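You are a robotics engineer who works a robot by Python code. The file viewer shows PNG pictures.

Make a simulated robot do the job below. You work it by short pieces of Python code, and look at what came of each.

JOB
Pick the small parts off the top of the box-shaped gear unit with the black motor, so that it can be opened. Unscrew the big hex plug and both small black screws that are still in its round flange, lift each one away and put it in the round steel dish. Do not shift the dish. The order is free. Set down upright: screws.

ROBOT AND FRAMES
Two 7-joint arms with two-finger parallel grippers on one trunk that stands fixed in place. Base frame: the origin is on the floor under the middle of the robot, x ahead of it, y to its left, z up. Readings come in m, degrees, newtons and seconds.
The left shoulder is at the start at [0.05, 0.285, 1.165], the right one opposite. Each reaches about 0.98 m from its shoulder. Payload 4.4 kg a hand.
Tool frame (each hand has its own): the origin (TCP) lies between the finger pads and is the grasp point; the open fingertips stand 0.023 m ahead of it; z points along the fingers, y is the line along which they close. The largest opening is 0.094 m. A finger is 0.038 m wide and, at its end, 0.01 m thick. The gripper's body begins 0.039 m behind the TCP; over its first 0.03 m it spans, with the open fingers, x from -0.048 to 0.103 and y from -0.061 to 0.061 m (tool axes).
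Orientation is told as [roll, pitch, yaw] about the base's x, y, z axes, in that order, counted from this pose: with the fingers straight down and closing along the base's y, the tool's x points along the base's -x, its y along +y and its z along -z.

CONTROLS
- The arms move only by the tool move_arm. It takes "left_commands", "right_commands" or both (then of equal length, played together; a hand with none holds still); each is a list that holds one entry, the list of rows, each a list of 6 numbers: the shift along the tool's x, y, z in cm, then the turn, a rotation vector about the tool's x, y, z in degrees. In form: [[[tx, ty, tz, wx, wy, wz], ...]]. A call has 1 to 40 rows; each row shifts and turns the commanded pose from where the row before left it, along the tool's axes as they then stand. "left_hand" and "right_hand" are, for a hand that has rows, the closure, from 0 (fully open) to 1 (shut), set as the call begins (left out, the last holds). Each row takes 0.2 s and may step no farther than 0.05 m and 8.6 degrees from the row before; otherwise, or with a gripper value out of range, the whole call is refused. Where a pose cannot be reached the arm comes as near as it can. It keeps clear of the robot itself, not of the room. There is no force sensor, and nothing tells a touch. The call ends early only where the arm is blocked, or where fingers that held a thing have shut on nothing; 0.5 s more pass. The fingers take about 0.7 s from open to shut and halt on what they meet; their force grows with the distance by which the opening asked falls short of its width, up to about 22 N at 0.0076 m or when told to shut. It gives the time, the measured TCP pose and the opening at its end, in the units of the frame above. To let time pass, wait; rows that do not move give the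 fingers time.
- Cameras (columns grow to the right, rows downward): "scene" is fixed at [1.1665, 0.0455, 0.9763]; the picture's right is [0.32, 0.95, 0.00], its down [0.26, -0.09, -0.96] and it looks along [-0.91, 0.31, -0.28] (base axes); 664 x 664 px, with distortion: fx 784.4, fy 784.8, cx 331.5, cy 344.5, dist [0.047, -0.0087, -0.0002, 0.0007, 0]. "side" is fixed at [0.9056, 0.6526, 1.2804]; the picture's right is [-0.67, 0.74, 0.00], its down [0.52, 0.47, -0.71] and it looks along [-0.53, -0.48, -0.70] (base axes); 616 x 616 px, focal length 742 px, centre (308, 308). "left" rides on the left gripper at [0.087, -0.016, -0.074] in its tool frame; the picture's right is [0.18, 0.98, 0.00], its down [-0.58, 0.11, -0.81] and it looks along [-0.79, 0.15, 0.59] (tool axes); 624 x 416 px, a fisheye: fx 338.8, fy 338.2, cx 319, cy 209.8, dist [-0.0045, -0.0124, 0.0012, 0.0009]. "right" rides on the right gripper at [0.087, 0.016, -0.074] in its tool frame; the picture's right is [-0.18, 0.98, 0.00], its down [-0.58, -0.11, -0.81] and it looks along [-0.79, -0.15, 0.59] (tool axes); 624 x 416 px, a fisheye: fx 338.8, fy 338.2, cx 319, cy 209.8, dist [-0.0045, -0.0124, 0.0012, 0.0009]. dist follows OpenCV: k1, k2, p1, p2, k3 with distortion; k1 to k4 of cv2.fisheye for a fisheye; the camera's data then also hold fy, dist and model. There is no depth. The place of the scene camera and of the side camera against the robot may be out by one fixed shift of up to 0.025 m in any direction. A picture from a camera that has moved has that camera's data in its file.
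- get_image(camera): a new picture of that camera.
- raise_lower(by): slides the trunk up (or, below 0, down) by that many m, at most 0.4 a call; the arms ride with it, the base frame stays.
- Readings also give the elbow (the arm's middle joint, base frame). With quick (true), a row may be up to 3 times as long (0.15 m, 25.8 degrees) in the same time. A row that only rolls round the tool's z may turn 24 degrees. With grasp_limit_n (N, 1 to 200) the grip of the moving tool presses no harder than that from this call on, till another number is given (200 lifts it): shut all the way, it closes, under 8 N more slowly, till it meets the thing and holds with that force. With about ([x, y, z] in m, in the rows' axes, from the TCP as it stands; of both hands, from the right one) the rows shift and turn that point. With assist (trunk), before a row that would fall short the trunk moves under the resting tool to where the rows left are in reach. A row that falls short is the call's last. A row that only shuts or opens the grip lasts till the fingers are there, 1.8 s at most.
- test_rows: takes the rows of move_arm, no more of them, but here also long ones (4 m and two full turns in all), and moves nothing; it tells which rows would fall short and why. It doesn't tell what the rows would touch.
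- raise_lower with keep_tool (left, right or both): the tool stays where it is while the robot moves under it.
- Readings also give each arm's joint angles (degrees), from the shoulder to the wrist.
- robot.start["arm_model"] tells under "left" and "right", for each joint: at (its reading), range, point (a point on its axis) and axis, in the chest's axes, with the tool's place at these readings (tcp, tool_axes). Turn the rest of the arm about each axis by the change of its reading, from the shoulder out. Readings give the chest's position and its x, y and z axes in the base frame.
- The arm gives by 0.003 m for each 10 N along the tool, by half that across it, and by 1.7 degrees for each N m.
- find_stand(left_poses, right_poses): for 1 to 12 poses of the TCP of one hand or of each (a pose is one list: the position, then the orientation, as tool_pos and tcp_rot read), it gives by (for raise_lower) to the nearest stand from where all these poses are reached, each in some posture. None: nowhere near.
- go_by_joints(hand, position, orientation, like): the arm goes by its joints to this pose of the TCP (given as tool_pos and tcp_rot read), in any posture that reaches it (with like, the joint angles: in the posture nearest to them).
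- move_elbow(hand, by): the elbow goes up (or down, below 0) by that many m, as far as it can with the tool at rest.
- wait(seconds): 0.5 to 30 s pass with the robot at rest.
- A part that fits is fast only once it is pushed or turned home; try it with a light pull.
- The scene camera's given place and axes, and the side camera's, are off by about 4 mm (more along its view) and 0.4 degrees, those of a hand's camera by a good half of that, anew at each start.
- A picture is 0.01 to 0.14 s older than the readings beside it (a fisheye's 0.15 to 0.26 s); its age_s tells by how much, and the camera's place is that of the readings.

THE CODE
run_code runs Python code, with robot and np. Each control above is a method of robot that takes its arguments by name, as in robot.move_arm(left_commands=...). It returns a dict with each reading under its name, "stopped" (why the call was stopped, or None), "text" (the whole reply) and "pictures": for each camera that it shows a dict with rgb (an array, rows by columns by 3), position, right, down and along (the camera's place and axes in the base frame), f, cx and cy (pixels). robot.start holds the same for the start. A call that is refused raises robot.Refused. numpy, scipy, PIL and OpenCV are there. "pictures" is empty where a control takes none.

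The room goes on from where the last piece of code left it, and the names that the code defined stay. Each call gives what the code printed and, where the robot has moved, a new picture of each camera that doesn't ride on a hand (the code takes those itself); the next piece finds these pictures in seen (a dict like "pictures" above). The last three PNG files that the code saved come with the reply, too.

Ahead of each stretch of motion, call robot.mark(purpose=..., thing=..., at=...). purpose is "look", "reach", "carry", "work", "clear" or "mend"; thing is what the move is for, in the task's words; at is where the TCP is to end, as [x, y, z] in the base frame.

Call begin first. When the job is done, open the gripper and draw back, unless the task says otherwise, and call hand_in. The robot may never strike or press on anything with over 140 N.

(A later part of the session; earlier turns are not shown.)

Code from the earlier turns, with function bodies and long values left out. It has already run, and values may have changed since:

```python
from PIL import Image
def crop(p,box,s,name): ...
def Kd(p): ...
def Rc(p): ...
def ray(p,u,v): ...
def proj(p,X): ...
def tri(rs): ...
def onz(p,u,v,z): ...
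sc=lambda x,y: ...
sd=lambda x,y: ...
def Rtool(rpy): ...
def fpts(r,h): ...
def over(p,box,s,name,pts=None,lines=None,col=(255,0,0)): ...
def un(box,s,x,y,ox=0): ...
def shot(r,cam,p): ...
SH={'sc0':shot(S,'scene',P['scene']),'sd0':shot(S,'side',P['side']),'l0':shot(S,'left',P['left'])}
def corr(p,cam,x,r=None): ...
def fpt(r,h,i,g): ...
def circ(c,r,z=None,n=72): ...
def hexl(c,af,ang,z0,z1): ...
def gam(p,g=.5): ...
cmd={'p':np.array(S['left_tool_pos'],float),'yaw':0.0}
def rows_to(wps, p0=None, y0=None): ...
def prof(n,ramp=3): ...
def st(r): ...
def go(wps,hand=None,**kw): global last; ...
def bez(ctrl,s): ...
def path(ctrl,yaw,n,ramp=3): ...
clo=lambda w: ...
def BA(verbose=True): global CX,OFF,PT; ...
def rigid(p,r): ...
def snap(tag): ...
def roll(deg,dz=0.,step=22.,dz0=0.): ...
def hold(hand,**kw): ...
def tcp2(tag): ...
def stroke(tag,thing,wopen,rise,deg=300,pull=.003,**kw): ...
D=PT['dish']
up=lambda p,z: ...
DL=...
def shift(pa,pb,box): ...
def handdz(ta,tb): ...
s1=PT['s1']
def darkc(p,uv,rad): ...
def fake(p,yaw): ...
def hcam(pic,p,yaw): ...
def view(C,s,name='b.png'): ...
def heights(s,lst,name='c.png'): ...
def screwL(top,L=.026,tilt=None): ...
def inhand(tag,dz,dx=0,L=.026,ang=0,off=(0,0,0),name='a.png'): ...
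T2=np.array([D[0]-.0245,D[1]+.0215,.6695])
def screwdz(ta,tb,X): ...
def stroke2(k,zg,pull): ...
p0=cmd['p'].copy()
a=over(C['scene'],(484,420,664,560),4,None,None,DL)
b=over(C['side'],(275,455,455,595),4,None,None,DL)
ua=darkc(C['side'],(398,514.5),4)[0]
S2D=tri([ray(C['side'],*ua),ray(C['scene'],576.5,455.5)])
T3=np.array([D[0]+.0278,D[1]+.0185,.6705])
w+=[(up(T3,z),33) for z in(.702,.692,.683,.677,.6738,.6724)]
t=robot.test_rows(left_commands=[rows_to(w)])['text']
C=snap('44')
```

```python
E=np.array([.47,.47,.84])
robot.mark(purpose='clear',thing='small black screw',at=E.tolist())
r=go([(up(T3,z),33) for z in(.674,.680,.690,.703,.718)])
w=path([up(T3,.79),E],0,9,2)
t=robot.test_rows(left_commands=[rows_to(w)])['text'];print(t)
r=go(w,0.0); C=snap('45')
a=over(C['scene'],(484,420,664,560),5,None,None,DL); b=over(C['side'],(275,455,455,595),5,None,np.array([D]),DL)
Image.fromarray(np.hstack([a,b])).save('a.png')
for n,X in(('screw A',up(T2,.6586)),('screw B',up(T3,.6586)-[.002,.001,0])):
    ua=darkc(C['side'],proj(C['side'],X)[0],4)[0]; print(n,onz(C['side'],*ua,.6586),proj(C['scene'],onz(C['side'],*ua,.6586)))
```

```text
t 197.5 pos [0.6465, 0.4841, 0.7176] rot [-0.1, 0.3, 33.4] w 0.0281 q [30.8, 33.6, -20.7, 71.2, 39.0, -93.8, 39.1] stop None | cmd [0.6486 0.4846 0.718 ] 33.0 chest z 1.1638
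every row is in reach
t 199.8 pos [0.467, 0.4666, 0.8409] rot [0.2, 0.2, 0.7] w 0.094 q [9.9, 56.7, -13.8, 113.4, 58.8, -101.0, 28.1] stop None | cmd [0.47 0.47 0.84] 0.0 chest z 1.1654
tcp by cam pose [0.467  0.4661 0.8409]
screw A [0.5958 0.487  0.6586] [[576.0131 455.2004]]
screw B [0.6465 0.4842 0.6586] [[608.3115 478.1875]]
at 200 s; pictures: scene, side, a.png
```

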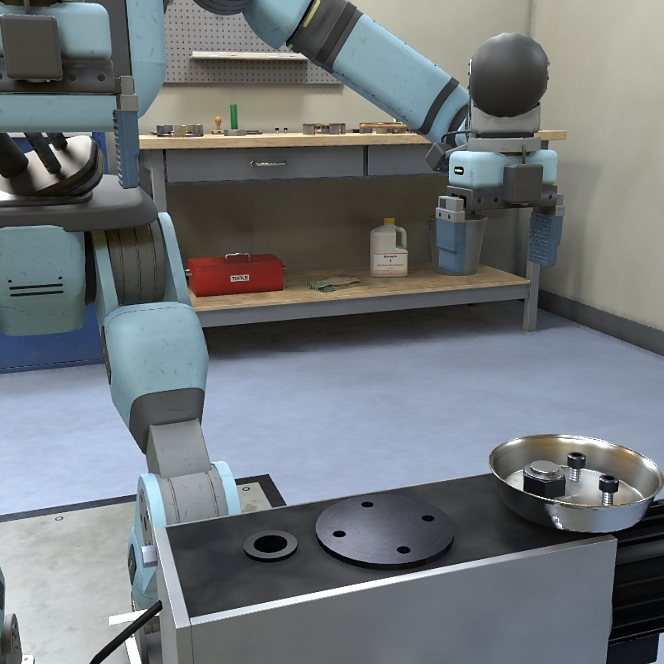

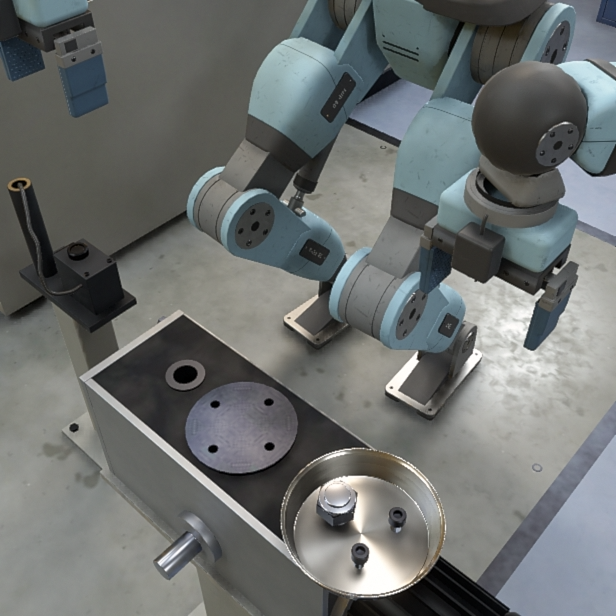

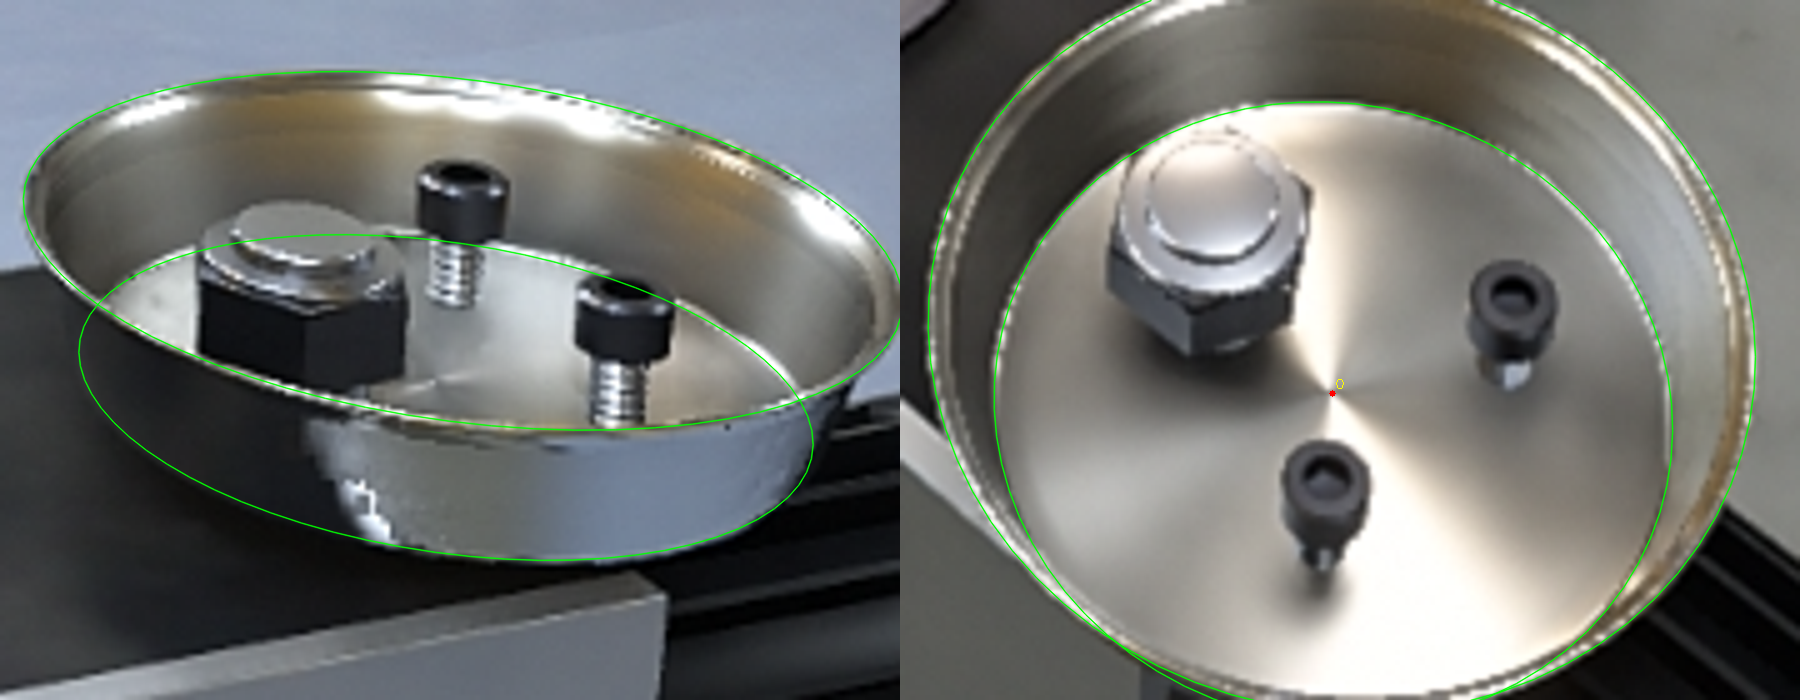

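Request:
hand_in()

```text
Handed in.
```

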